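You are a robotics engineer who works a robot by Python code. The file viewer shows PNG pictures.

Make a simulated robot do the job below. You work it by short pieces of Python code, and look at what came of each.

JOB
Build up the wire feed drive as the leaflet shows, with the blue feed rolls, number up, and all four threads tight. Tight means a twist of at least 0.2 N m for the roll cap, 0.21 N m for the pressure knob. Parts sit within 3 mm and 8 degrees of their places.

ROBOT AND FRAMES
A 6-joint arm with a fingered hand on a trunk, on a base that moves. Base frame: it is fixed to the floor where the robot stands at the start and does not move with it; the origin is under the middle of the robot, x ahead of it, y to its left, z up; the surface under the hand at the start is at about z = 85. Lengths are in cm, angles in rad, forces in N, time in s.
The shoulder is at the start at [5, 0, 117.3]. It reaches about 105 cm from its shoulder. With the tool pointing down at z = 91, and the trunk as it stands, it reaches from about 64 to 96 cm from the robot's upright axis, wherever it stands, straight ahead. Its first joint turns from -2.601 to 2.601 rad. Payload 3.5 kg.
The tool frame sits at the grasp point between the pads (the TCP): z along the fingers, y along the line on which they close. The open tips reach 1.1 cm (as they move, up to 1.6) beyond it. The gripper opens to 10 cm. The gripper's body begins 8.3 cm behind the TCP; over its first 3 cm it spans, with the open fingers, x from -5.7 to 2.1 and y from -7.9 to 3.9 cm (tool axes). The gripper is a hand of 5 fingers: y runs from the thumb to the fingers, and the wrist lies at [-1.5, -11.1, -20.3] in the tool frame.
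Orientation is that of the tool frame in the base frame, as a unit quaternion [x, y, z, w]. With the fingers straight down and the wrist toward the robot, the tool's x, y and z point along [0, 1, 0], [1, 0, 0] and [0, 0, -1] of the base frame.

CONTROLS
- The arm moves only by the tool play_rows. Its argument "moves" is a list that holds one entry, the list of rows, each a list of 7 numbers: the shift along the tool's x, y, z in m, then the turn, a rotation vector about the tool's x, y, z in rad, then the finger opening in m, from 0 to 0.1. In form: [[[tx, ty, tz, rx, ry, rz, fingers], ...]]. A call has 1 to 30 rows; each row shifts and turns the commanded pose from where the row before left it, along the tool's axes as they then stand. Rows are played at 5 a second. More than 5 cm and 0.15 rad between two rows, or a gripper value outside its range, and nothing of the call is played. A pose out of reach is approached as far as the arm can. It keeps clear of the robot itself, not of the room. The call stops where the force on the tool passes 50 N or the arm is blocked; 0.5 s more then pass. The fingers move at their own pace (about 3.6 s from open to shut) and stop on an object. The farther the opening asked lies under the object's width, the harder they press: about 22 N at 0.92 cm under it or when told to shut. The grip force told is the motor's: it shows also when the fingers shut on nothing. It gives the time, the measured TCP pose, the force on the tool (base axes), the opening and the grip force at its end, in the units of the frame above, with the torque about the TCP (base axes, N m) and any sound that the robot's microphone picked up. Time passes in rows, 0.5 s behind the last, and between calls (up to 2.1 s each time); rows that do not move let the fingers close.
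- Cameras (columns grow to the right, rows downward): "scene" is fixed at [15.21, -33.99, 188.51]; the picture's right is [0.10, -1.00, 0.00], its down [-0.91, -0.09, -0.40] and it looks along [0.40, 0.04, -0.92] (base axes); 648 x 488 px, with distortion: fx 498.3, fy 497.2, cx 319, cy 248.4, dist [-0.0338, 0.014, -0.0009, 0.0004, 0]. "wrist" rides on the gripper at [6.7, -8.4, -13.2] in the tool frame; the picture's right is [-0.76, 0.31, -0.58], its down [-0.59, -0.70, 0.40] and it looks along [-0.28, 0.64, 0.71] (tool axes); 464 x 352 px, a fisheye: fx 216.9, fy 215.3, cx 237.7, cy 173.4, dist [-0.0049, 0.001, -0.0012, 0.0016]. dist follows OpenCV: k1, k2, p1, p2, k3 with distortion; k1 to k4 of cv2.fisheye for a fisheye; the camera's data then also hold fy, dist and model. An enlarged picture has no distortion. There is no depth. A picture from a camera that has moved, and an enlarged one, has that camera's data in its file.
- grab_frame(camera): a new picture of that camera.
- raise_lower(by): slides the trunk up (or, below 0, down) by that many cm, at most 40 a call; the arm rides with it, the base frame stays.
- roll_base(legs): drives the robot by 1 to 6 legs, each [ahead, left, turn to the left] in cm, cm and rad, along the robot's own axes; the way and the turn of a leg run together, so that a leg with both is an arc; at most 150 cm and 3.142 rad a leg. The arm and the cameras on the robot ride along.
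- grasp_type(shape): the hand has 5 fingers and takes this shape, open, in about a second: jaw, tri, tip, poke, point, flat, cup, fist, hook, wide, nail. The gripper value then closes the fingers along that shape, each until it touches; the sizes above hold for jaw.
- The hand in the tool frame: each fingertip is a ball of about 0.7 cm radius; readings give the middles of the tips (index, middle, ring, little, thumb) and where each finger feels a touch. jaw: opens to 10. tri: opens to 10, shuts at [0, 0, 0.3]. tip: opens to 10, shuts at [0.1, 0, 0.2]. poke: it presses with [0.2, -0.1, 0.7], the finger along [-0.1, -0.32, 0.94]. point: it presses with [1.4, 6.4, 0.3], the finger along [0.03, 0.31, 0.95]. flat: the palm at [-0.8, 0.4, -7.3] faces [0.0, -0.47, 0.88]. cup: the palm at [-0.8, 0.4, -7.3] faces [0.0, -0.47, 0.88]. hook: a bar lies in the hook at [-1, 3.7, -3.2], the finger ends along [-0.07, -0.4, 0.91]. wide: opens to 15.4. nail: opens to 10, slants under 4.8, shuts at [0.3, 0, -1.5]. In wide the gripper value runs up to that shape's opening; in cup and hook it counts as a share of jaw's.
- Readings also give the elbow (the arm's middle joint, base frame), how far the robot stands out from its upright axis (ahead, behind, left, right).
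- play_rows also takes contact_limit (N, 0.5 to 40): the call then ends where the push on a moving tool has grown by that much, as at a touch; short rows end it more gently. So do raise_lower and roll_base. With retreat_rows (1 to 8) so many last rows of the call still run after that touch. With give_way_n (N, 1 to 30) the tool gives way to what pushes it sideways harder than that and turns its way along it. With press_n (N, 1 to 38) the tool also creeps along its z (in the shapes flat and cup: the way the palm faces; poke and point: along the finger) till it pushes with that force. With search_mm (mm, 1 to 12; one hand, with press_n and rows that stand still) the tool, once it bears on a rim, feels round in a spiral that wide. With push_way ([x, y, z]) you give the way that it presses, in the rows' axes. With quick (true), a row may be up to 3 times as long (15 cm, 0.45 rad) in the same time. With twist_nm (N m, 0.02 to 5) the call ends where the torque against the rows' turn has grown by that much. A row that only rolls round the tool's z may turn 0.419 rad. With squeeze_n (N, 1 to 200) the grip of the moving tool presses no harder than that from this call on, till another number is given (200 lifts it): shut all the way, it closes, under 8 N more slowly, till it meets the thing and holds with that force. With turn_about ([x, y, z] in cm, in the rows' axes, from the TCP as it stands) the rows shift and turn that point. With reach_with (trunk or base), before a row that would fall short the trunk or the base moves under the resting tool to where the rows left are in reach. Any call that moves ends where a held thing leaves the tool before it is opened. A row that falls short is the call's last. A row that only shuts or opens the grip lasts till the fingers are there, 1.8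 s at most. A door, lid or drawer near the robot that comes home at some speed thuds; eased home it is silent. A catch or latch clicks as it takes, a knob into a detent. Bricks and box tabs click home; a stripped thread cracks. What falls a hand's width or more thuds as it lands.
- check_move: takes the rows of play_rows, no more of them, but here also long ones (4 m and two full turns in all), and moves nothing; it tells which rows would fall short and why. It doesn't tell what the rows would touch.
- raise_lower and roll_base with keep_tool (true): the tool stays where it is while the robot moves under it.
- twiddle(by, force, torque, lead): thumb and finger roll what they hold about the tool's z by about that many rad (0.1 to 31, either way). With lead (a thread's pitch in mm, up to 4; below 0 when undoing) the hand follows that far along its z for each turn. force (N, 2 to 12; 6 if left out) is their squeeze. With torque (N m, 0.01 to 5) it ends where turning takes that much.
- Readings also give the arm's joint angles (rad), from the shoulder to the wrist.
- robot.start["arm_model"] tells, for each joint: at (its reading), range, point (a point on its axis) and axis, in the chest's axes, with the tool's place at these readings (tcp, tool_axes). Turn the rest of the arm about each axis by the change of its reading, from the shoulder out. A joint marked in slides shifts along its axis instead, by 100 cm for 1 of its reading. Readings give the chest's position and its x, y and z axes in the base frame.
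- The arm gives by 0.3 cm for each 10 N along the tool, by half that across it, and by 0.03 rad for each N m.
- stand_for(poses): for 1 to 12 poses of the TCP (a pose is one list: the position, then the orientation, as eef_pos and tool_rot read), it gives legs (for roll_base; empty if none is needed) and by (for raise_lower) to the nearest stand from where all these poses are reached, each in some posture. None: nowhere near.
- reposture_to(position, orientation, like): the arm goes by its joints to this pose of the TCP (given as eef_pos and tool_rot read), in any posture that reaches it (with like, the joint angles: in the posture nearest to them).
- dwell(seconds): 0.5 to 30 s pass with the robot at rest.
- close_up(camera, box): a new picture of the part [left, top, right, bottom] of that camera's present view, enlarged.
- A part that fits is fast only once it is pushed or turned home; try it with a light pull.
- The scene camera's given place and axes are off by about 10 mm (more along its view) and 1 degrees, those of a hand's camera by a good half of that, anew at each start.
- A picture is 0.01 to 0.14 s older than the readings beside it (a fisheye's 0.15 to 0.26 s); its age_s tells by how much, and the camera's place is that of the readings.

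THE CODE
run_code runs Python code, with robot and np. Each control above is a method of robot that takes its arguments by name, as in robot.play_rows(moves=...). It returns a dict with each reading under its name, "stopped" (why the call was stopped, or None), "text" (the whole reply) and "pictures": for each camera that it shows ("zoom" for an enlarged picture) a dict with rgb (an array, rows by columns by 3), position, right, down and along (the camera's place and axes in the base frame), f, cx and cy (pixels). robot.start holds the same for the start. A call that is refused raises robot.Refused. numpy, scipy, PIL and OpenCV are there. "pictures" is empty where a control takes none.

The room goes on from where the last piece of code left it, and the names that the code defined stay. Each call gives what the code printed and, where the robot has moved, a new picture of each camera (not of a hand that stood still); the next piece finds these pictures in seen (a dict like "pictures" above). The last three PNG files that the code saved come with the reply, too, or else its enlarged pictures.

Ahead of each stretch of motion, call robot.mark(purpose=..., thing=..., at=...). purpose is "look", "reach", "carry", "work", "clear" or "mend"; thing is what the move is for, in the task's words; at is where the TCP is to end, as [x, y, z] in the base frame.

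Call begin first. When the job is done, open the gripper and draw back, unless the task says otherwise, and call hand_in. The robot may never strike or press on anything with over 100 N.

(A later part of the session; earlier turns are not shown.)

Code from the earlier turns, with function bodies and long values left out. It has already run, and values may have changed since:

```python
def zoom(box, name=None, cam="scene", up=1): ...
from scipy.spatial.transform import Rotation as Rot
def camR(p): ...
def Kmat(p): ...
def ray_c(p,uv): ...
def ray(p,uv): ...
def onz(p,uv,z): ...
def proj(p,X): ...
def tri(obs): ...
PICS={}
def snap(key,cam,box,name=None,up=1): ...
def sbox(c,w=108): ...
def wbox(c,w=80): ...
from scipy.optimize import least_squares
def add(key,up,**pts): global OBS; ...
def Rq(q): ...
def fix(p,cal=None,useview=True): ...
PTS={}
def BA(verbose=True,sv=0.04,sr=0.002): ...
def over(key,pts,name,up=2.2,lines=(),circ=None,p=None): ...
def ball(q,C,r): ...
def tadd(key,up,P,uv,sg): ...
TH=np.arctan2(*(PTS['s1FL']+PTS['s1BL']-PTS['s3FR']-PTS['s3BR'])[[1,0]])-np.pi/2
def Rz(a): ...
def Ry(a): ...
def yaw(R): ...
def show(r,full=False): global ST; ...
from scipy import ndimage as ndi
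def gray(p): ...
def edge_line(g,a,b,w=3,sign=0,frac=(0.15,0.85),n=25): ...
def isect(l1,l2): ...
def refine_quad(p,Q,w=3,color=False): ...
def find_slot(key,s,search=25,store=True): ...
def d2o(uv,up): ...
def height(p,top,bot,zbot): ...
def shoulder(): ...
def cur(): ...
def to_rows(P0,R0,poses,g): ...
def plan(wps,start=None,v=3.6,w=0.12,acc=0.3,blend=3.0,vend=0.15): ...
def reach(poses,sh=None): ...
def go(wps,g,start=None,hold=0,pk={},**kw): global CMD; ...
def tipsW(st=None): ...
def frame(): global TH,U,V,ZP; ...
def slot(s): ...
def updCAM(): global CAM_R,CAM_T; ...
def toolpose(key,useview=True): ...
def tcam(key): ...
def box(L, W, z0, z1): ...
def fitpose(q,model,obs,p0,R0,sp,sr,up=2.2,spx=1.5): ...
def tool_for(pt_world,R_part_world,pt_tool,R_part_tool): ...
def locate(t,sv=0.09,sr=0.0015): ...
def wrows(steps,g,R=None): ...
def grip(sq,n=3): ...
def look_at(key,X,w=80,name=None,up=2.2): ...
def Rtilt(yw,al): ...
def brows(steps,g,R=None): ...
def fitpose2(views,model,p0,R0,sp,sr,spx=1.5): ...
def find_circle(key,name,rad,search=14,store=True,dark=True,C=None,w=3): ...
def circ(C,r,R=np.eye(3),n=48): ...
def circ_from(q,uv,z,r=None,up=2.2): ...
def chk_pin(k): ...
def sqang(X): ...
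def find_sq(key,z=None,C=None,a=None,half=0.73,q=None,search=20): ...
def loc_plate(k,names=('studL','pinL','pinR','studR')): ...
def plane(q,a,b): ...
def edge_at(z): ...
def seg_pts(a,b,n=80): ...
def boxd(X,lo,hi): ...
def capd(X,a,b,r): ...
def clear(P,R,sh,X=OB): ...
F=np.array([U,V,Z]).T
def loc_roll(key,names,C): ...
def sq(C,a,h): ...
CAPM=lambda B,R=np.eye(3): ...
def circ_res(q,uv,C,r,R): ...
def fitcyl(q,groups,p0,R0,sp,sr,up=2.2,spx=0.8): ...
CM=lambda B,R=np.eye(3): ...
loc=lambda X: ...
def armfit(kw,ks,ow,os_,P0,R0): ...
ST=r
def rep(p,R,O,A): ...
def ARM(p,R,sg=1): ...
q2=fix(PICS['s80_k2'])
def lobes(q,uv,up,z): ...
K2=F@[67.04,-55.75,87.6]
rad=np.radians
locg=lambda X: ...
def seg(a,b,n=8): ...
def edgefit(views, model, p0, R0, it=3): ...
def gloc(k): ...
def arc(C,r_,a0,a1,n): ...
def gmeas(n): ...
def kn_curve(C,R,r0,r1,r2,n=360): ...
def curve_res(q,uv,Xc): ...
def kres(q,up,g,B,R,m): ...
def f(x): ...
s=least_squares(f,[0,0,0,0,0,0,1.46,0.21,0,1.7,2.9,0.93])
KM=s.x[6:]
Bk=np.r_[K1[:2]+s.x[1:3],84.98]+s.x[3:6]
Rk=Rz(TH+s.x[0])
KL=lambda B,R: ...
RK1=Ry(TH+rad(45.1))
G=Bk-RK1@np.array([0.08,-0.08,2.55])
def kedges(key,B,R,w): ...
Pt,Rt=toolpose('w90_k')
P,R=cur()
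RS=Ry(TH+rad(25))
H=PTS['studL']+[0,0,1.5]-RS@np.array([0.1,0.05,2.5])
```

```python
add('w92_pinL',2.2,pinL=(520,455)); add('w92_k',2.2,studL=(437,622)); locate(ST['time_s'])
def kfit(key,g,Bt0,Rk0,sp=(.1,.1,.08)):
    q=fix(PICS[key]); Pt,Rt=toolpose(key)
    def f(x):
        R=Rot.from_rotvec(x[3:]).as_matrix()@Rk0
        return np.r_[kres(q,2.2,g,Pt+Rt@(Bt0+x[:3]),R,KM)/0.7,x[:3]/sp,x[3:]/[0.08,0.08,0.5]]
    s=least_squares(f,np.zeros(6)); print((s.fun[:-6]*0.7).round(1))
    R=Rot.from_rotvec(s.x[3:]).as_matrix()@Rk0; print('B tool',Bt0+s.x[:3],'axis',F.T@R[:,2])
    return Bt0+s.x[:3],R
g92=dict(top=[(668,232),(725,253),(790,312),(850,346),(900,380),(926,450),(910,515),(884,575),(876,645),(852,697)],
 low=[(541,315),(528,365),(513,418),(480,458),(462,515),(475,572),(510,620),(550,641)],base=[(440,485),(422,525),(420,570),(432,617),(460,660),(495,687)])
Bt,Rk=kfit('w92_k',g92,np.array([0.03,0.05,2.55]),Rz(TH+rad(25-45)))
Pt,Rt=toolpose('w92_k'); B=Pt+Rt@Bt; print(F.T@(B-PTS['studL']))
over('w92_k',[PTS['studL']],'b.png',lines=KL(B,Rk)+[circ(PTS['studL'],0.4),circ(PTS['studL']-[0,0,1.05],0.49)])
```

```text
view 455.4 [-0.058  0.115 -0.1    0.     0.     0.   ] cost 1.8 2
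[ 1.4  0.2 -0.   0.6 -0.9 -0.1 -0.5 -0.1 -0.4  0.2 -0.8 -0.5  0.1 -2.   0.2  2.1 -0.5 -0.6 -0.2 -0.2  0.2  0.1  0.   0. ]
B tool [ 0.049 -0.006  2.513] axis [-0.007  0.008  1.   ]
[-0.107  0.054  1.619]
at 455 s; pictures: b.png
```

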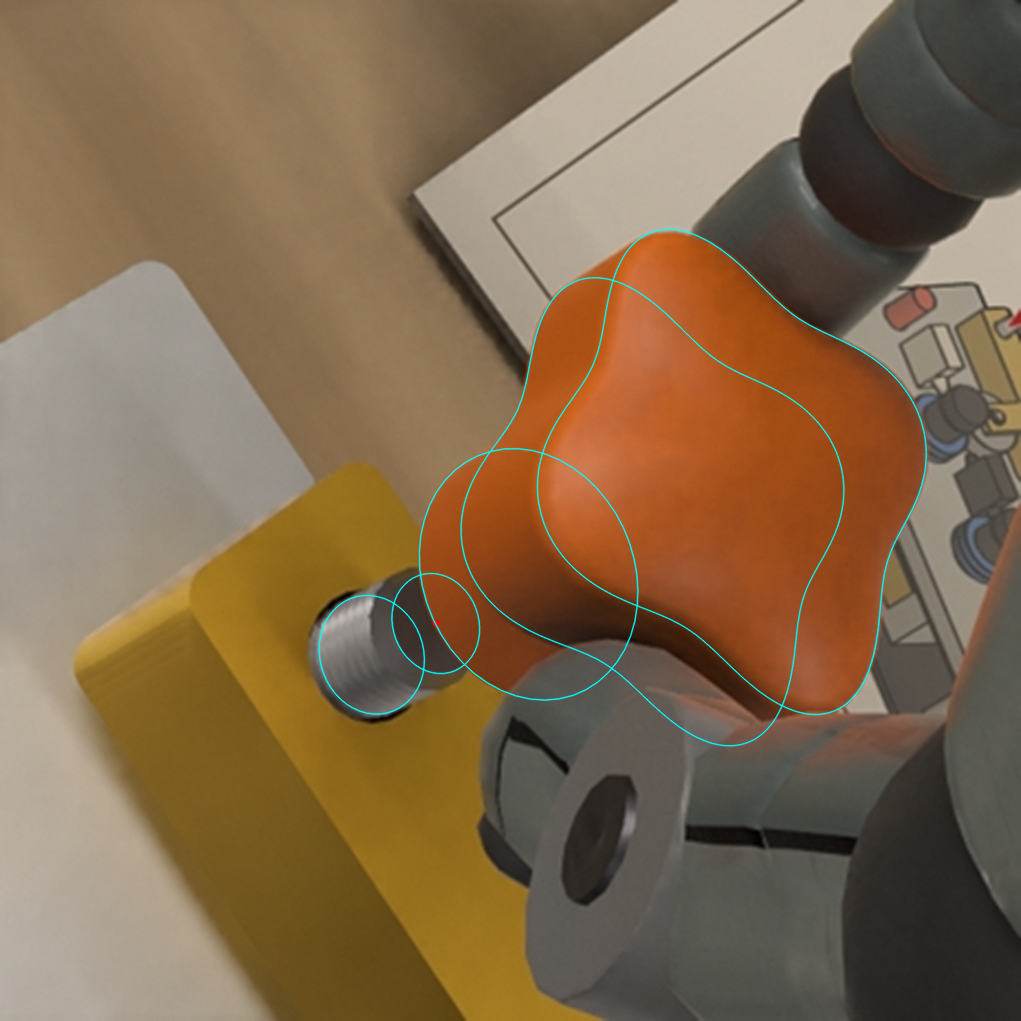

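```python
Pn=PTS['studL']+[0,0,0.25]-Rt@Bt
r=go([(Pn,Rt)],0.0,start=(Pt,Rt),hold=2,pk=dict(v=0.45,acc=0.3,vend=0.2))
snap('w93_k','wrist',wbox((221,209),84))
look_at('w93_pinL',PTS['pinL'],50); over('w93_pinL',[PTS['pinL']],'c.png',lines=[circ(PTS['pinL'],0.25)])
over('w93_k',[PTS['studL']],'b.png',lines=[circ(PTS['studL']-[0,0,1.05],0.55)])
```

```text
n=8 wrist dist 64.9..65.0 (48..81) bend 0.89..0.91
time_s: 457.3
eef_pos: [51.94, -22.57, 97.73]
tool_rot: [0.641, 0.768, 0.001, 0.002]
wrist_force: [0.3, 0.2, -0.4]
mean force: [-0.41, 0.57, -0.74]
wrist_torque: [-0.02, -0.01, 0.01]
grip_width: 3.05
grip_force: 7.1
fingertips: [[0.02, 2.05, 0.35], [-0.85, -1.49, -4.86], [-2.29, -1.93, -5.57], [-3.18, -1.66, -6.27], [-0.03, -2.06, 0.21]]
touch: [[-0.04, 1.61, 0.46], -, -, -, [-0.06, -1.55, 0.18]]
joint angles: [0.073, 1.541, 0.0, 0.171, -0.017, -0.888, 0.024]
joints allow a turn about the tool's z of: [2.094, -1.92]
robot x, y, heading: [-27.24, -40.25, 0.277]
chest position: [-27.33, -40.31, 119.85]
err [ 0.028 -0.157  0.001] [ 0.003  0.002 -0.001]
at 457 s; pictures: scene, wrist, c.png, b.png
```

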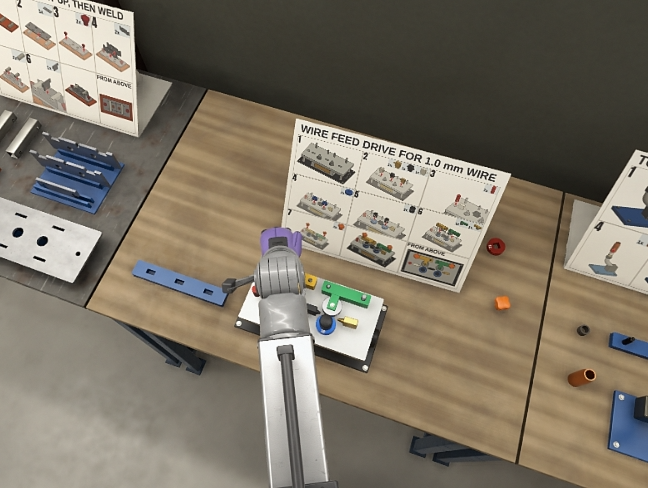

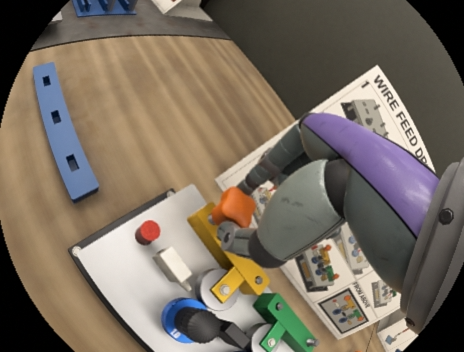

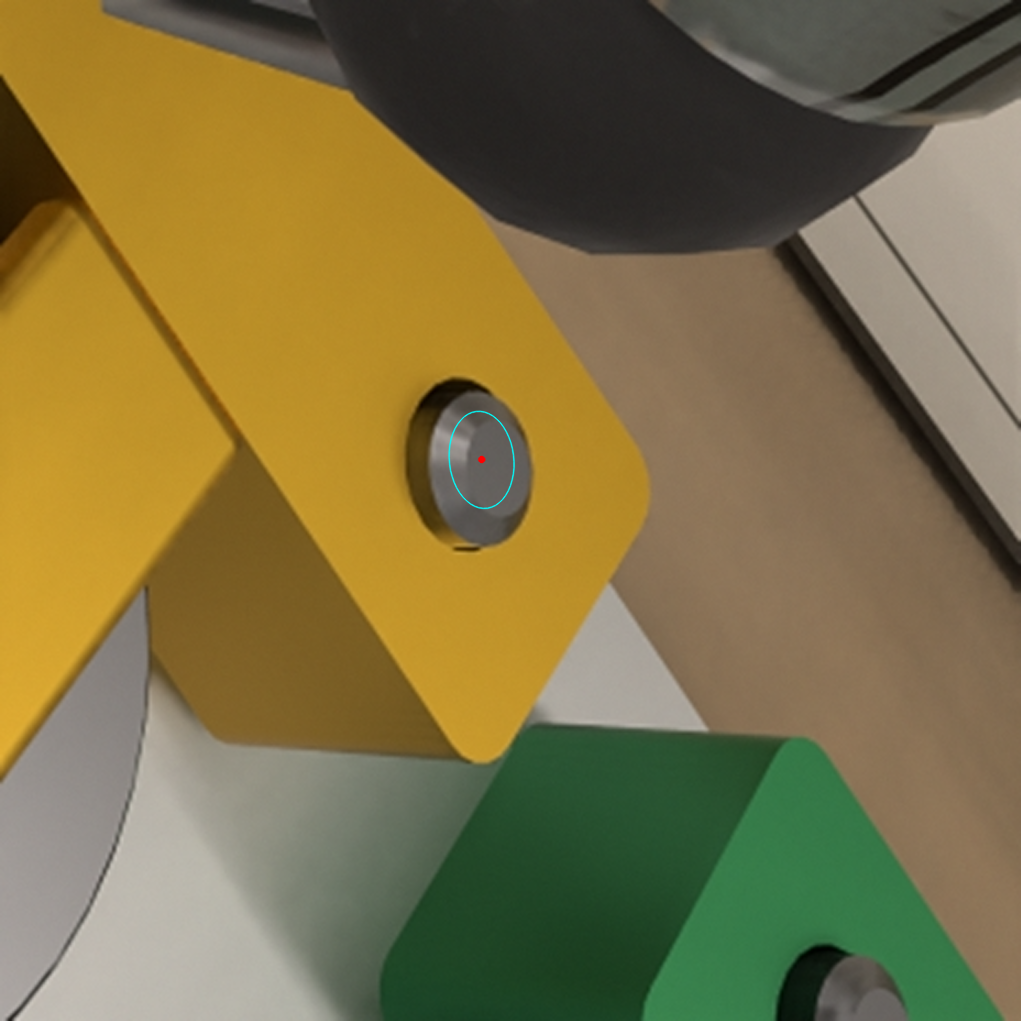

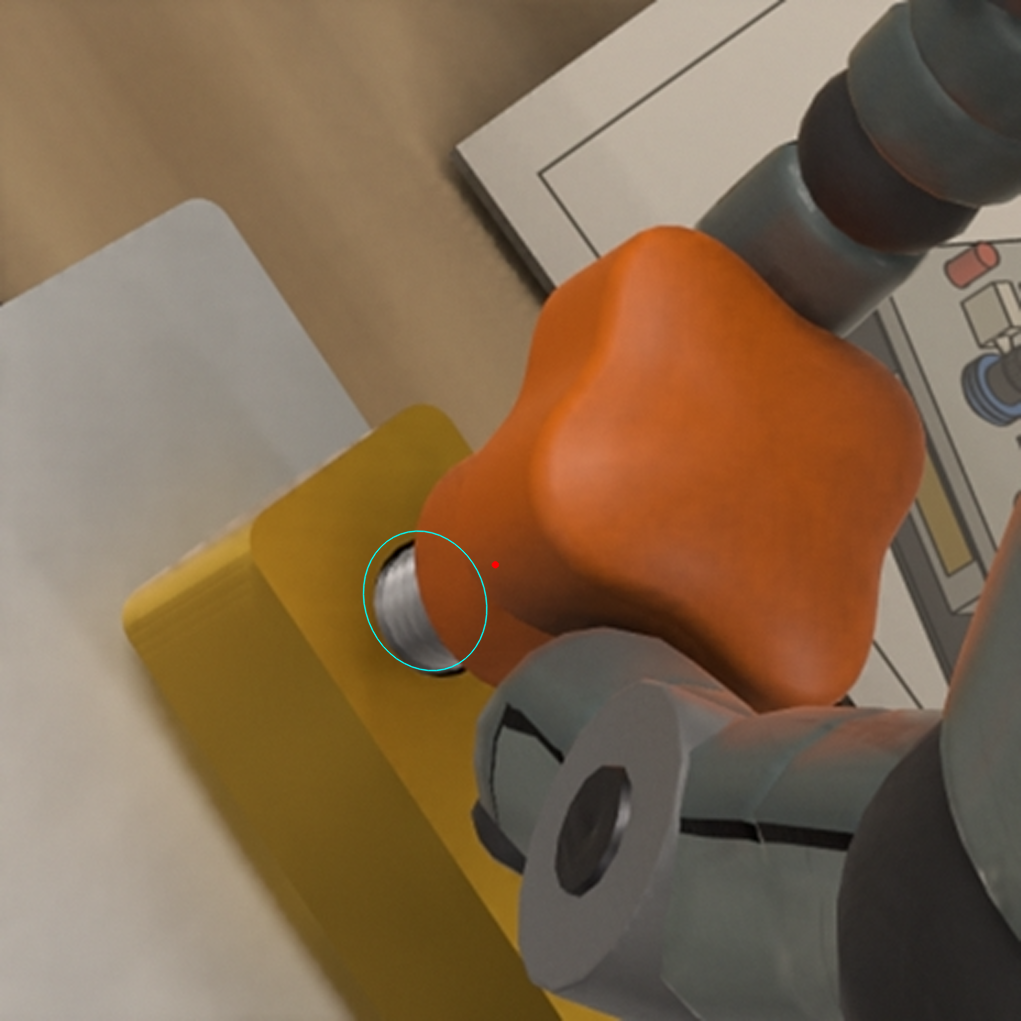

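```python
PTS['yHole']=onz(fix(PICS['w92_k']),d2o([(368,656)],2.2),ZP+2.4)
add('w93_pinL',2.2,pinL=(498,468)); add('w93_k',2.2,yHole=(434,608)); locate(ST['time_s'])
Bt2=Bt+[0.04,0.02,0]
Pt,Rt=toolpose('w93_k'); e=F.T@(PTS['studL']-(Pt+Rt@Bt2)); print('e',e)
if np.abs(e[:2]).max()<0.3:
    n=int(round((-e[2]+0.68)/0.1))
    steps=[[e[0],e[1],0]]+[[0,0,-0.1]]*n
    z0=cur()[0][2]
    r=show(robot.play_rows(moves=[wrows(steps,0.0)],contact_limit=2.5))
    print('went',z0-cur()[0][2],n)
    snap('w94_k','wrist',wbox((221,209),84),'b.png',up=2.2)
```

```text
view 457.3 [-0.008  0.096 -0.044  0.     0.     0.   ] cost 0.7 2
e [-0.027  0.044 -0.21 ]
time_s: 459.6
eef_pos: [52.02, -22.48, 96.78]
tool_rot: [0.641, 0.768, 0.001, 0.002]
wrist_force: [-1.6, 0.5, -0.9]
wrist_torque: [-0.03, -0.02, 0.01]
grip_width: 3.1
grip_force: 7.4
fingertips: [[-0.04, 1.98, 0.35], [-0.85, -1.49, -4.86], [-2.29, -1.93, -5.57], [-3.18, -1.66, -6.27], [-0.03, -2.06, 0.21]]
touch: [[0.0, 1.59, 0.32], -, -, -, [0.0, -1.52, 0.16]]
joint angles: [0.072, 1.527, 0.0, 0.171, -0.017, -0.876, 0.026]
joints allow a turn about the tool's z of: [2.094, -1.745]
robot x, y, heading: [-27.24, -40.25, 0.277]
chest position: [-27.33, -40.32, 119.85]
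went 0.9500000000000028 9
at 460 s; pictures: scene, wrist, b.png
```

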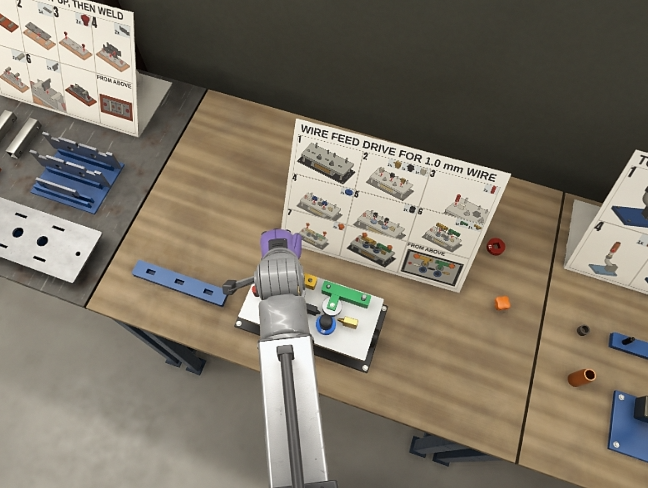

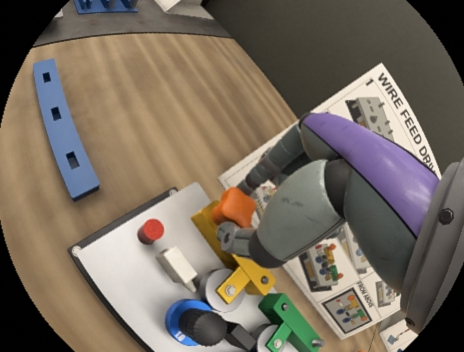

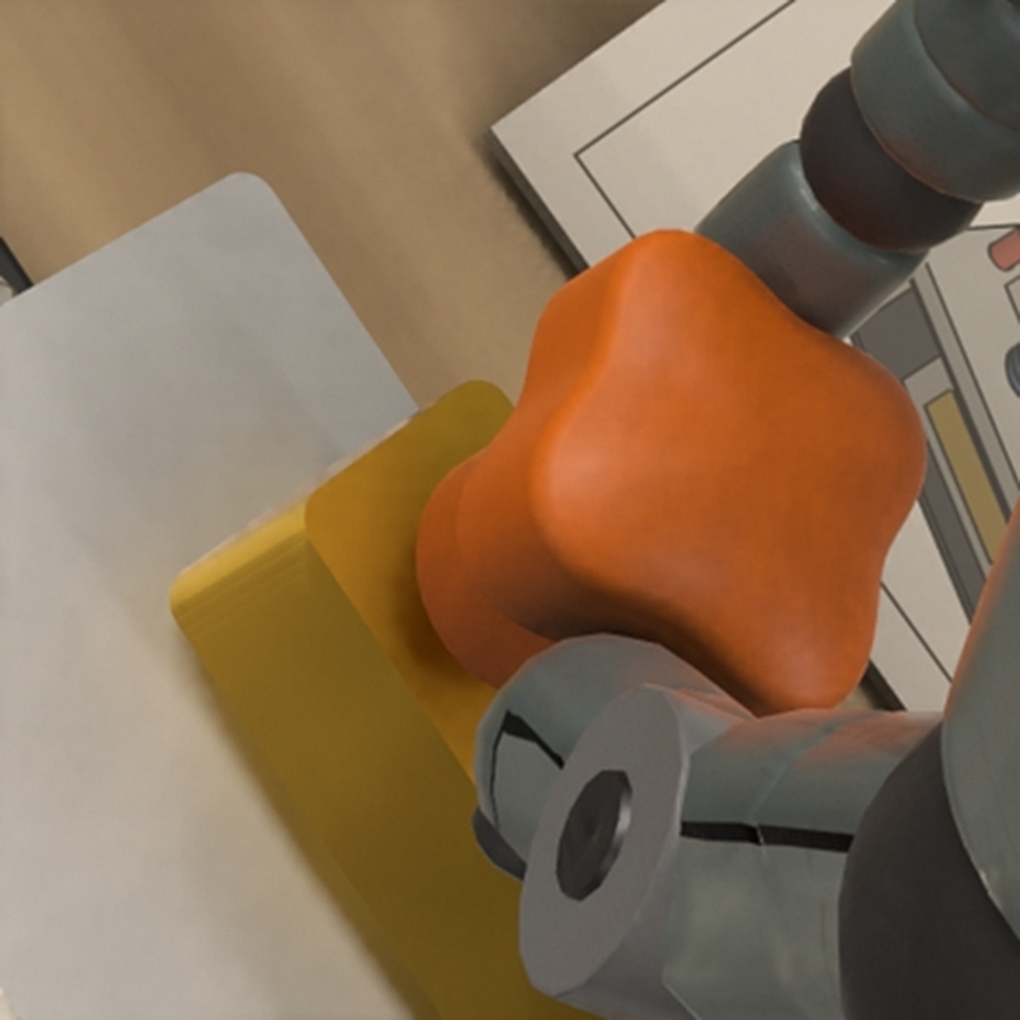

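```python
robot.mark(purpose='work',thing='first pressure knob',at=[float(x) for x in np.r_[PTS['studL'][:2],96.45]])
z0=cur()[0][2]
r=show(robot.play_rows(moves=[[[0,0,0,0,0,0,0.0]]*4],press_n=2))
print('went',z0-cur()[0][2], F.T@(cur()[0]-PTS['studL']))
if z0-cur()[0][2]<0.35:
    z0=cur()[0][2]
    r=show(robot.twiddle(by=22,force=7,torque=0.07,lead=1.5))
    print('went',z0-cur()[0][2], F.T@(cur()[0]-PTS['studL']),np.degrees(yaw(cur()[1])-TH))
snap('w95_k','wrist',wbox((221,209),84),'b.png',up=2.2)
look_at('w95_pinL',PTS['pinL'],50); over('w95_pinL',[PTS['pinL']],'c.png',lines=[circ(PTS['pinL'],0.25)])
```

```text
time_s: 460.5
eef_pos: [52.02, -22.47, 96.73]
tool_rot: [0.641, 0.768, 0.001, 0.002]
wrist_force: [0.0, -1.0, 2.2]
mean force: [-1.12, -0.31, 1.57]
wrist_torque: [-0.01, 0.01, 0.04]
grip_width: 3.15
grip_force: 6.8
fingertips: [[-0.01, 2.04, 0.28], [-0.85, -1.49, -4.86], [-2.29, -1.93, -5.57], [-3.18, -1.66, -6.27], [-0.03, -2.06, 0.21]]
touch: [[0.05, 1.63, 0.26], -, -, -, [0.06, -1.5, 0.22]]
joint angles: [0.072, 1.527, 0.0, 0.173, -0.017, -0.874, 0.026]
joints allow a turn about the tool's z of: [2.094, -1.745]
robot x, y, heading: [-27.24, -40.25, 0.277]
chest position: [-27.36, -40.31, 119.85]
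went 0.04999999999999716 [ 0.128 -0.064  1.764]
time_s: 502.4
eef_pos: [52.01, -22.48, 96.34]
tool_rot: [0.643, 0.766, 0.001, 0.004]
wrist_force: [-0.5, -0.1, -0.5]
wrist_torque: [0.02, 0.01, 0.02]
grip_width: 3.98
grip_force: 0.2
fingertips: [[-0.02, 2.48, 0.26], [-0.93, -1.22, -3.83], [-2.26, -1.67, -4.4], [-3.24, -1.61, -5.46], [-0.06, -2.51, 0.22]]
joint angles: [0.07, 1.52, 0.0, 0.173, -0.026, -0.869, 0.04]
robot x, y, heading: [-27.24, -40.24, 0.277]
chest position: [-27.34, -40.31, 119.85]
fingers rolled: 14.382
strokes: 21
stopped: the twist at the wrist rose to the torque asked for
went 0.39000000000000057 [ 0.121 -0.076  1.374] 24.89397110140169
at 502 s; pictures: scene, wrist, b.png, c.png
```

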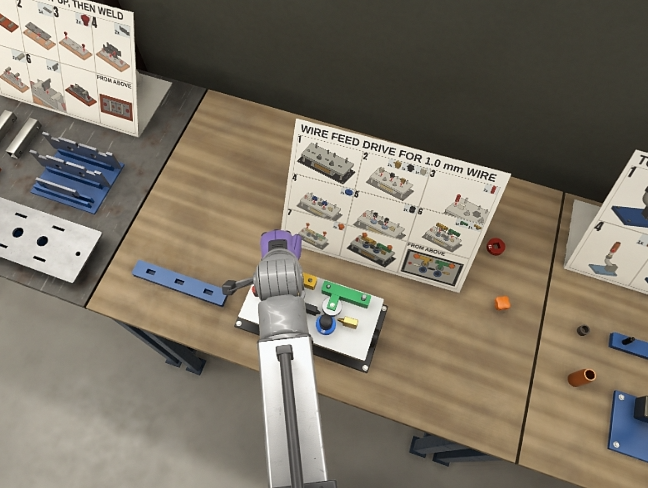

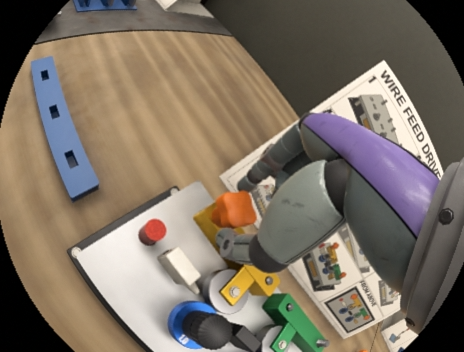

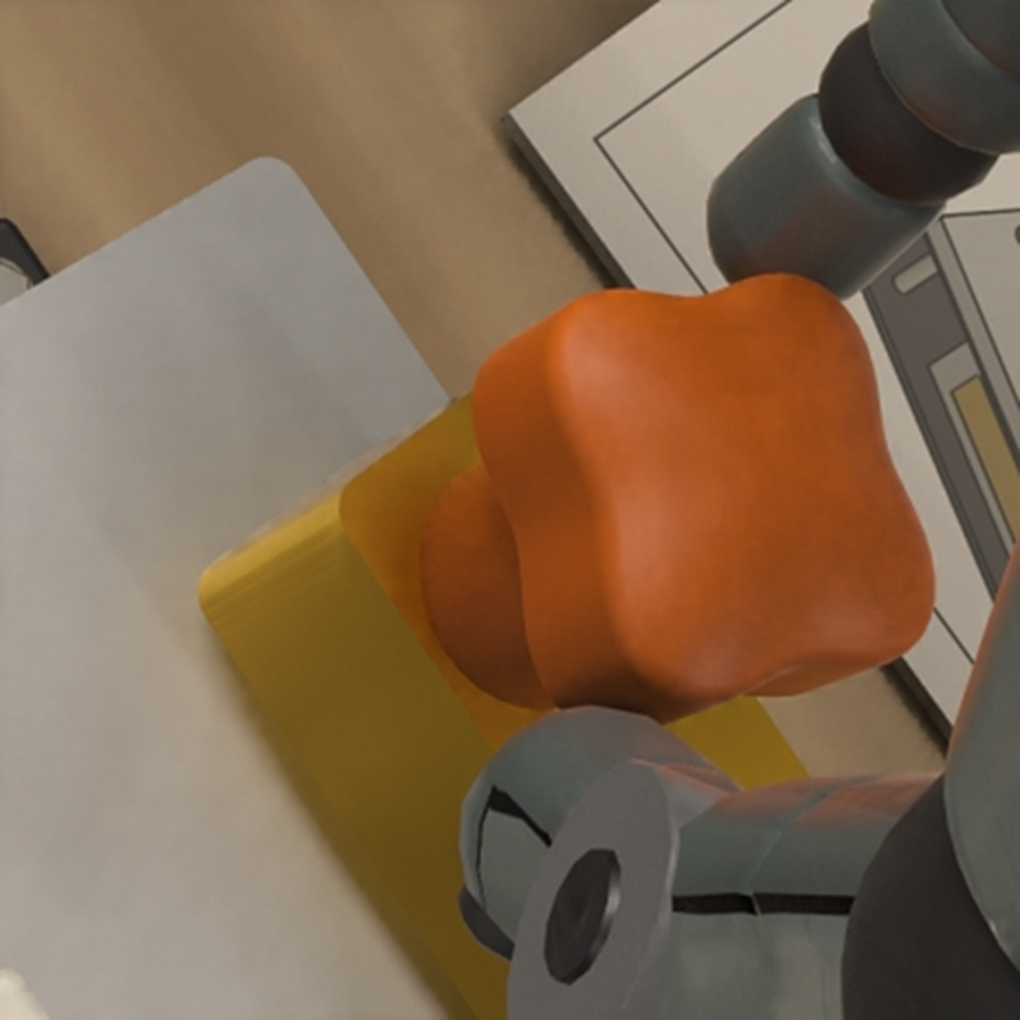

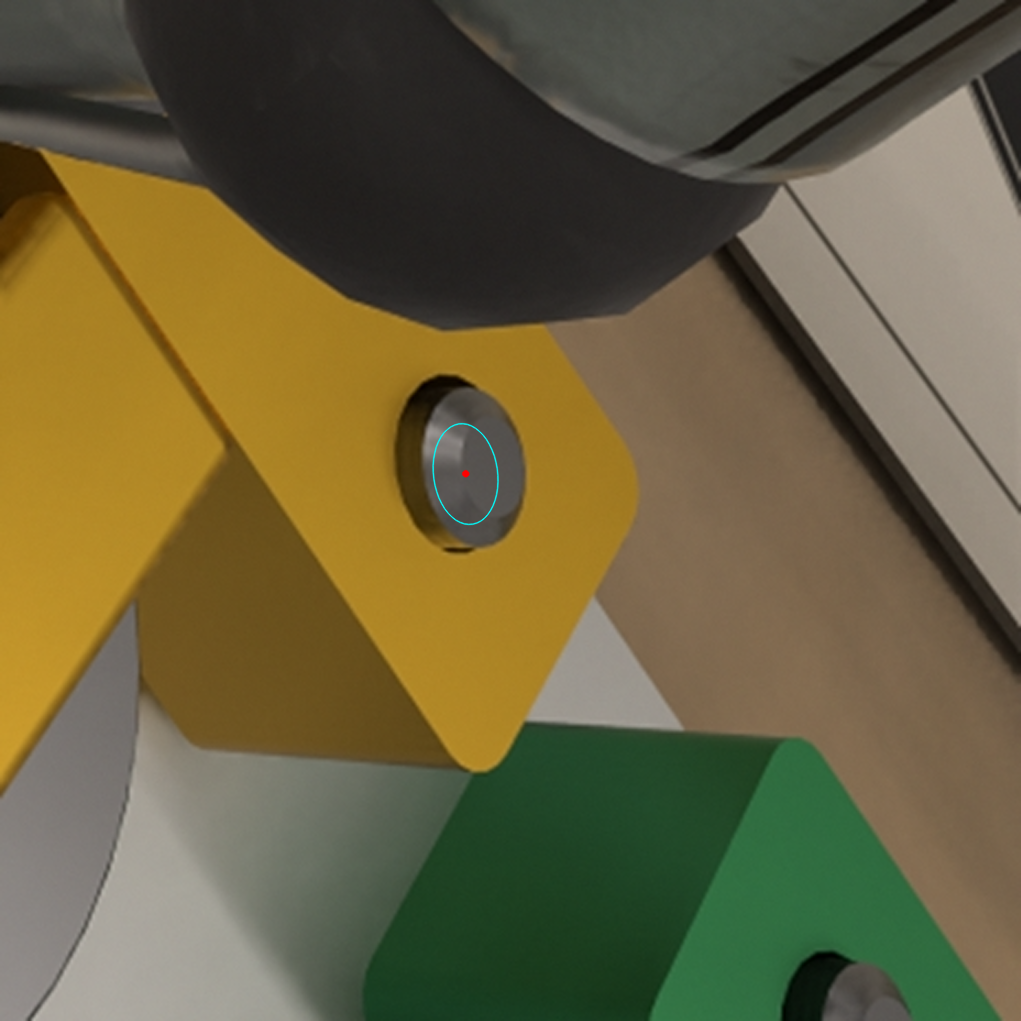

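```python
add('w95_pinL',2.2,pinL=(492,467)); locate(ST['time_s'])
g95=dict(top=[(610,289),(690,296),(780,273),(840,300),(875,370),(888,450),(920,520),(935,585),(918,640)],low=[(478,378),(474,420),(490,478),(515,540),(524,620),(540,685)],base=[(440,500),(422,545),(424,595),(445,645),(480,685),(525,706)])
Bt,Rk=kfit('w95_k',g95,np.array([0.05,-0.05,2.47]),Rz(TH+rad(30))); Pt,Rt=toolpose('w95_k'); print('base vs seat',F.T@(Pt+Rt@Bt-np.r_[PTS['studL'][:2],ZP+2.4]))
r=grip(13,3)
y0=yaw(cur()[1])
if np.linalg.norm(r['wrist_force'])<4:
    r=show(robot.play_rows(moves=[[[0,0,0,0,0,0.04,0.0]]*28],twist_nm=0.28,turn_about=[0.03,-0.03,0.0]))
print('turned',y0-yaw(cur()[1]), F.T@(cur()[0]-PTS['studL']))
snap('w96_k','wrist',wbox((221,209),84),'b.png',up=2.2)
```

```text
view 502.4 [-0.077  0.07  -0.104  0.    -0.    -0.   ] cost 1.3 1
[-0.   0.5  0.1  0.  -0.6 -0.1 -1.1  0.2  1.4  0.5  0.3 -0.1  0.1 -0.  -0.9  0.5 -0.5 -0.4  0.1 -0.2 -0.1]
B tool [ 0.021 -0.072  2.463] axis [-0.012  0.     1.   ]
base vs seat [ 0.072 -0.039 -0.088]
time_s: 504.5
eef_pos: [52.06, -22.47, 96.32]
tool_rot: [0.643, 0.766, 0.001, 0.004]
wrist_force: [1.4, 0.7, -1.0]
mean force: [0.37, 0.14, 0.03]
wrist_torque: [0.0, -0.03, 0.01]
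grip_width: 2.55
grip_force: 6.0
fingertips: [[-0.01, 1.97, 0.4], [-0.83, -1.62, -4.4], [-2.35, -1.94, -5.03], [-3.21, -1.84, -6.0], [-0.01, -2.24, 0.27]]
touch: [[-0.13, 1.48, 0.41], -, -, -, [0.1, -1.55, 0.3]]
joint angles: [0.07, 1.52, 0.0, 0.173, -0.026, -0.869, 0.04]
joints allow a turn about the tool's z of: [2.094, -1.745]
robot x, y, heading: [-27.24, -40.25, 0.277]
chest position: [-27.31, -40.3, 119.85]
time_s: 509.5
eef_pos: [52.05, -22.51, 96.3]
tool_rot: [0.808, 0.589, 0.001, 0.003]
wrist_force: [1.3, 0.2, 0.0]
wrist_torque: [-0.01, -0.01, 0.28]
grip_width: 2.52
grip_force: 12.8
fingertips: [[-0.01, 1.95, 0.37], [-0.83, -1.66, -4.88], [-2.27, -1.98, -5.46], [-3.19, -1.65, -6.23], [-0.2, -2.06, 0.18]]
touch: [[0.0, 1.5, 0.48], -, -, -, [0.02, -1.64, 0.18]]
joint angles: [-0.01, 1.52, 0.0, 0.182, -0.417, -0.998, 0.728]
joints allow a turn about the tool's z of: [1.571, -2.269]
robot x, y, heading: [-27.24, -40.25, 0.277]
chest position: [-27.31, -40.3, 119.85]
stopped in row 14: the torque grew by the amount asked; the commanded pose is now the measured one
turned 0.4851586756850509 [ 0.167 -0.095  1.334]
at 509 s; pictures: scene, wrist, b.png
```

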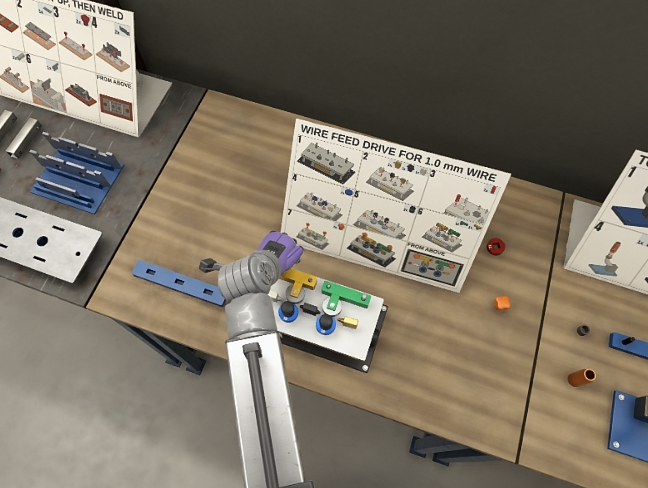

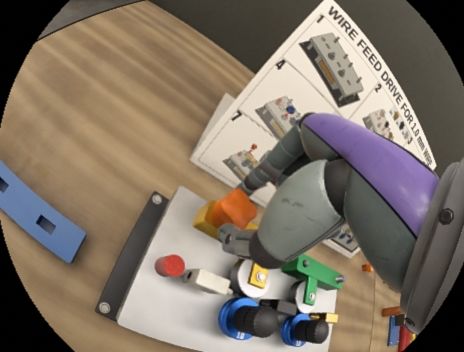

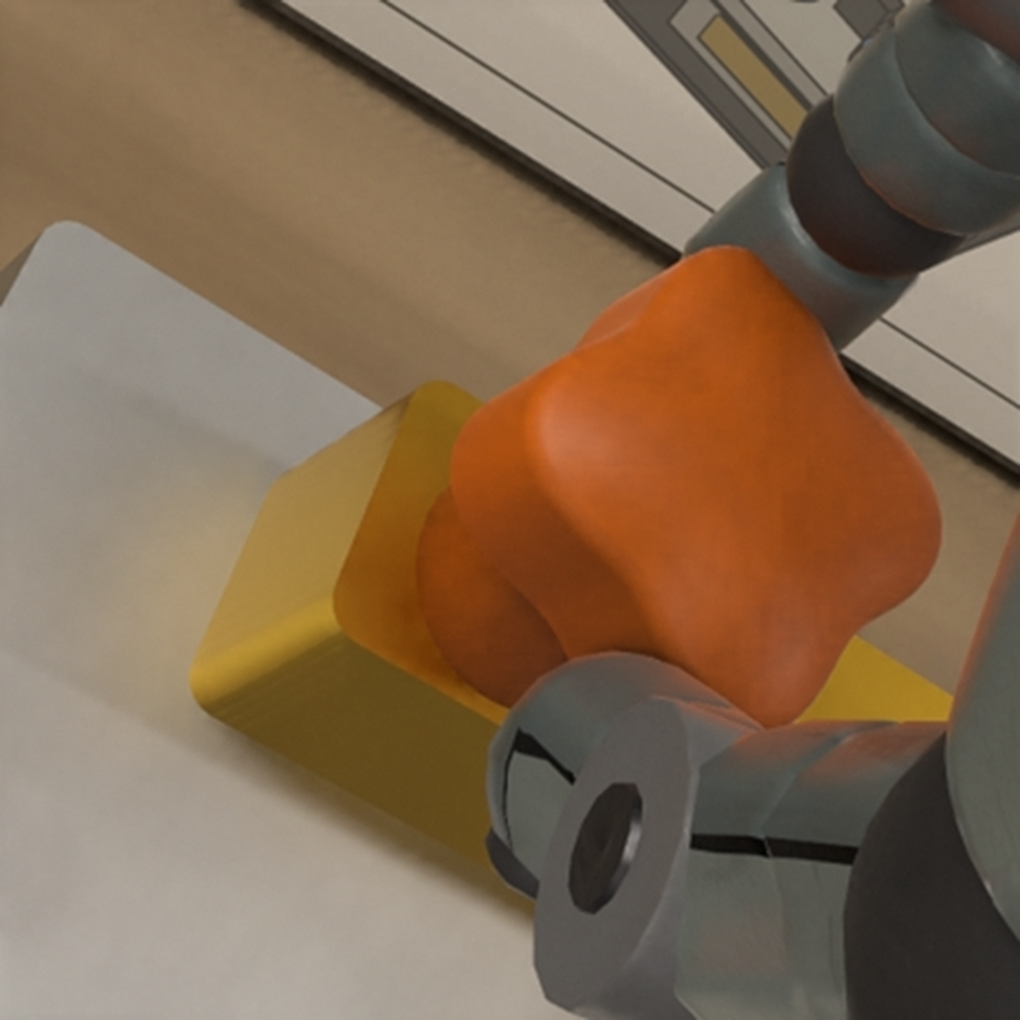

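```python
gs2=dict(top=[(440,233),(512,238),(595,216),(655,242),(680,300),(688,365),(712,420),(724,462)],low=[(331,322),(350,388),(370,445),(378,505),(410,553),(458,570),(545,548),(620,550)],base=[(340,420),(333,460),(348,505),(380,545)])
s2=least_squares(lambda x:kres(q2,1.6,gs2,np.r_[K2[:2]+x[1:],84.98],Rz(TH+x[0]),KM),[rad(-21),0,0]); print(s2.x,s2.fun.round(1))
B2k=np.r_[K2[:2]+s2.x[1:],84.98]; Rk2=Rz(TH+s2.x[0]); RK2=Ry(TH+s2.x[0]+np.pi/4); print(F.T@B2k)
G=B2k-RK2@np.array([0.05,0,2.55])
P,R=cur()
wps=[(P+[0,0,4.0],R),(F@[58,-46,99.5],Ry(TH+rad(15))),(G+[0,0,9],RK2),(G+[0,0,2.2],RK2)]
pk=dict(blend=[2,8,5],v=3.3,acc=0.2,vend=0.1)
ps=plan(wps,**pk); mc={k:round(min(float(clear(p,r_,shoulder())[k]) for p,r_ in ps),1) for k in('boom','wrist','flange','hand','cam')}; print(mc,reach(ps))
assert min(mc.values())>3
robot.mark(purpose='clear',thing='first pressure knob',at=[float(x) for x in wps[0][0]])
r=show(robot.play_rows(moves=[[[0,0,0,0,0,0,0.045]]],squeeze_n=7))
if ST['grip_force']<2:
    robot.mark(purpose='reach',thing='second pressure knob',at=[float(x) for x in G])
    r=go(wps,4.5,start=((P+cur()[0])/2,cur()[1]),hold=2,pk=pk)
    look_at('w97_k',B2k+[0,0,1.9],80); over('w97_k',[],'b.png',lines=KL(B2k,Rk2))
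    snap('s97','scene',sbox((315,300),140),'a.png',up=1.6)
```

```text
[-0.331  0.069 -0.05 ] [-0.9  1.1 -0.6  0.1  0.4  0.9  1.7  0.3 -0.1 -0.3  0.2  0.7  0.5 -0.9  0.2  0.3  0.7  0.4  1.3  0.1]
[ 67.12 -55.78  84.98]
{'boom': 28.1, 'wrist': 20.8, 'flange': 11.7, 'hand': 4.7, 'cam': 16.8} n=24 wrist dist 58.6..72.6 (48..81) bend 0.93..1.04
time_s: 511.2
eef_pos: [52.02, -22.53, 96.29]
tool_rot: [0.809, 0.587, 0.0, 0.002]
wrist_force: [0.1, 0.2, 0.4]
mean force: [0.43, -0.02, 0.23]
wrist_torque: [0.01, 0.0, -0.02]
grip_width: 4.65
grip_force: 0.2
fingertips: [[0.06, 2.98, 0.41], [-0.77, -1.3, -3.41], [-2.29, -1.68, -4.14], [-3.28, -1.58, -5.03], [-0.11, -3.09, 0.29]]
joint angles: [-0.012, 1.52, 0.0, 0.183, -0.422, -1.002, 0.738]
joints allow a turn about the tool's z of: [1.571, -2.269]
robot x, y, heading: [-27.24, -40.25, 0.277]
chest position: [-27.33, -40.3, 119.85]
n=26 wrist dist 58.6..72.6 (48..81) bend 0.93..1.04
time_s: 517.4
eef_pos: [50.18, -71.31, 89.95]
tool_rot: [0.639, 0.769, 0.001, 0.002]
wrist_force: [-0.5, -0.2, 0.1]
mean force: [0.24, 0.29, -0.11]
wrist_torque: [0.03, 0.0, -0.01]
grip_width: 4.65
grip_force: 0.0
fingertips: [[0.06, 2.98, 0.41], [-0.88, -1.24, -3.29], [-2.47, -1.55, -4.11], [-3.28, -1.55, -4.94], [-0.11, -3.09, 0.29]]
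joint angles: [0.794, 1.435, 0.0, 0.243, 0.494, -0.969, -0.892]
joints allow a turn about the tool's z of: [2.269, -0.873]
robot x, y, heading: [-27.24, -40.25, 0.277]
chest position: [-27.46, -40.43, 119.95]
err [-0.331 -0.085  0.22 ] [-0.001 -0.004 -0.01 ]
at 517 s; pictures: scene, wrist, b.png, a.png
```

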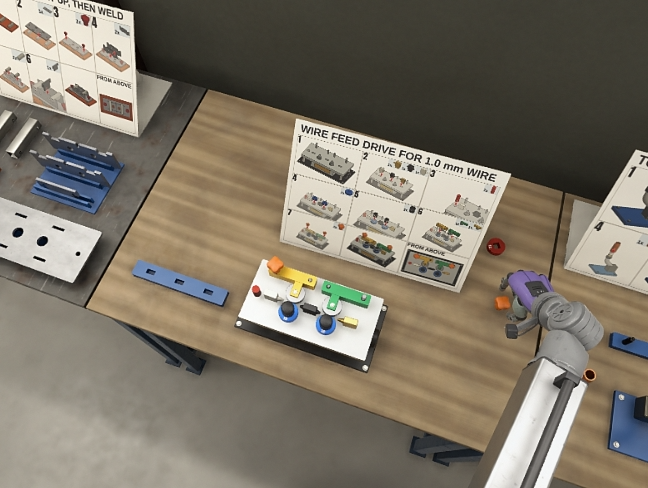

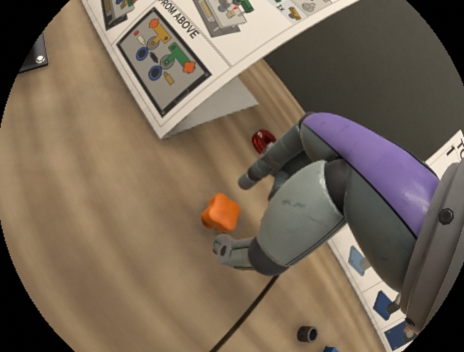

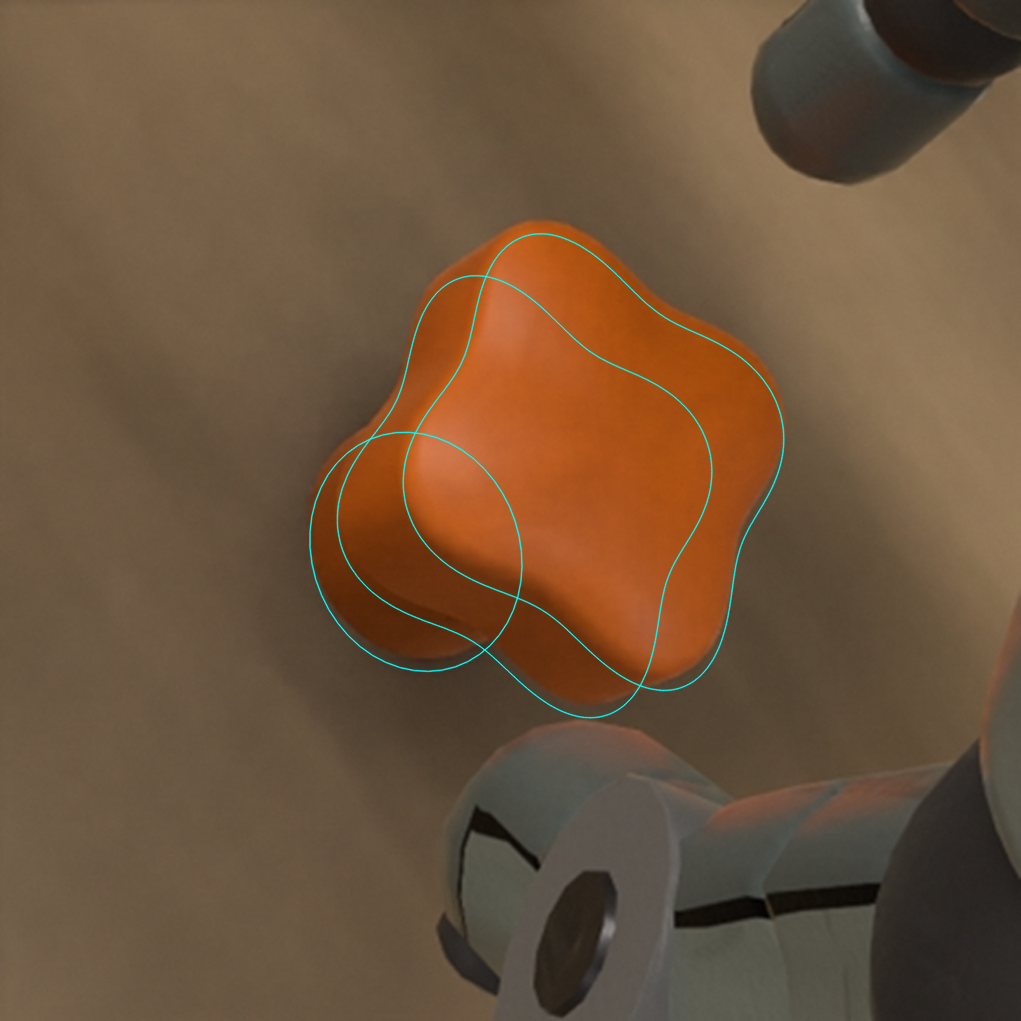

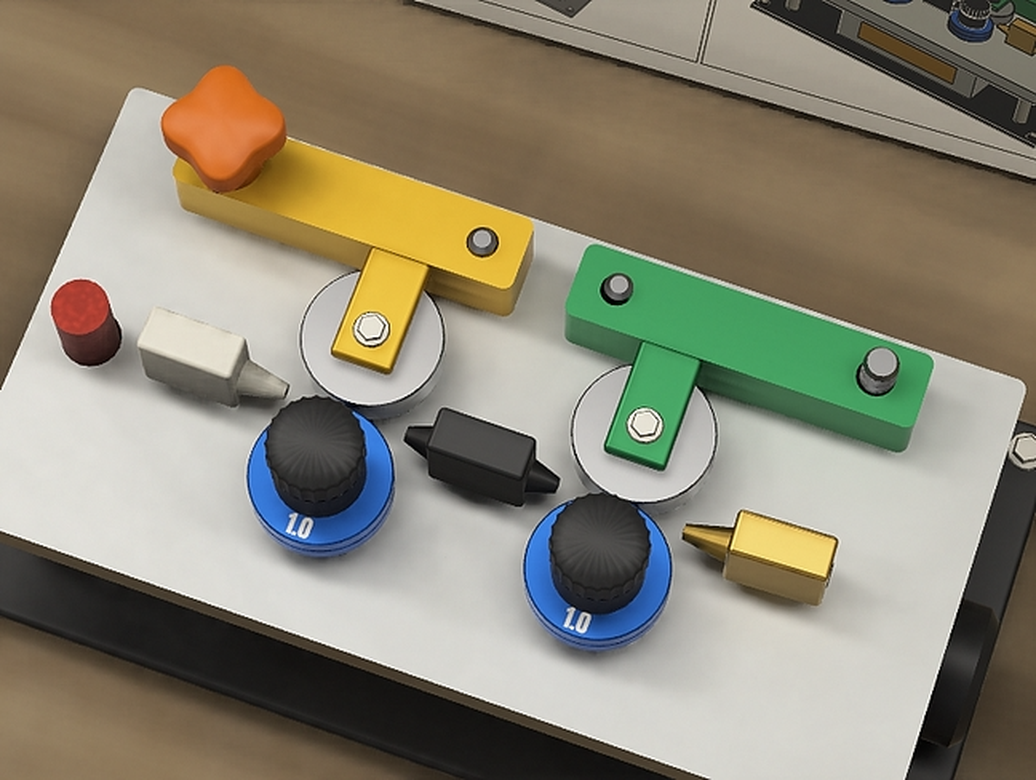

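```python
q=fix(PICS['w97_k']); PTS['k2c']=B2k+[0,0,2.0]
add('w97_k',1,k2c=proj(q,PTS['k2c'])+np.array([-0.5,-14])/2.2); locate(ST['time_s'])
Pt,Rt=toolpose('w97_k'); print(Rt.T@(B2k-Pt),cur()[0]-Pt)
r=go([(G,RK2)],lambda n:np.linspace(4.4,4.0,n),start=(Pt,Rt),hold=1,pk=dict(v=0.8,acc=0.3,vend=0.2))
snap('w98_k','wrist',wbox((225,207),84))
Pm=(toolpose('w98_k')[0]+cur()[0])/2; e=cur()[1].T@(G-Pm); print('e',e)
d=[float(x)*0.7/100 for x in e] if np.linalg.norm(e)>0.13 else [0,0,0]
r=show(robot.play_rows(moves=[([d+[0,0,0,0.04]] if any(d) else [])+[[0,0,0,0,0,0,0.0]]*3],squeeze_n=7))
snap('w99_k','wrist',wbox((225,207),84),'b.png',up=2.2)
```

```text
view 517.4 [-0.067 -0.067 -0.022 -0.     0.    -0.   ] cost 0.6 1
[0.04  0.367 4.846] [ 0.055 -0.031  0.125]
n=7 wrist dist 72.3..73.0 (48..81) bend 0.95..0.97
time_s: 519.0
eef_pos: [50.63, -71.3, 87.47]
tool_rot: [0.633, 0.774, 0.001, 0.001]
wrist_force: [0.5, -0.5, -0.4]
wrist_torque: [0.0, 0.03, 0.0]
grip_width: 4.12
grip_force: 0.0
fingertips: [[0.13, 2.68, 0.4], [-0.88, -1.24, -3.29], [-2.31, -1.67, -4.12], [-3.28, -1.55, -4.94], [0.04, -2.83, 0.32]]
joint angles: [0.792, 1.403, 0.0, 0.251, 0.511, -0.951, -0.927]
joints allow a turn about the tool's z of: [2.269, -0.698]
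robot x, y, heading: [-27.24, -40.25, 0.277]
chest position: [-27.45, -40.43, 119.95]
err [ 0.119 -0.075 -0.06 ] [ 0.    -0.003  0.005]
e [ 0.039 -0.069 -0.106]
time_s: 521.0
eef_pos: [50.52, -71.21, 87.52]
tool_rot: [0.633, 0.774, 0.001, 0.001]
wrist_force: [0.1, -0.5, -0.3]
mean force: [0.08, 0.37, -0.22]
wrist_torque: [0.0, -0.02, -0.02]
grip_width: 2.42
grip_force: 7.1
fingertips: [[0.01, 1.73, 0.41], [-0.81, -1.62, -4.52], [-2.27, -1.99, -5.17], [-3.15, -1.74, -5.87], [0.03, -2.34, 0.24]]
touch: [[0.02, 1.29, 0.36], -, -, -, [-0.03, -1.82, 0.22]]
joint angles: [0.792, 1.403, 0.0, 0.25, 0.511, -0.951, -0.925]
joints allow a turn about the tool's z of: [2.269, -0.698]
robot x, y, heading: [-27.24, -40.25, 0.277]
chest position: [-27.45, -40.43, 119.95]
at 521 s; pictures: scene, wrist, b.png
```

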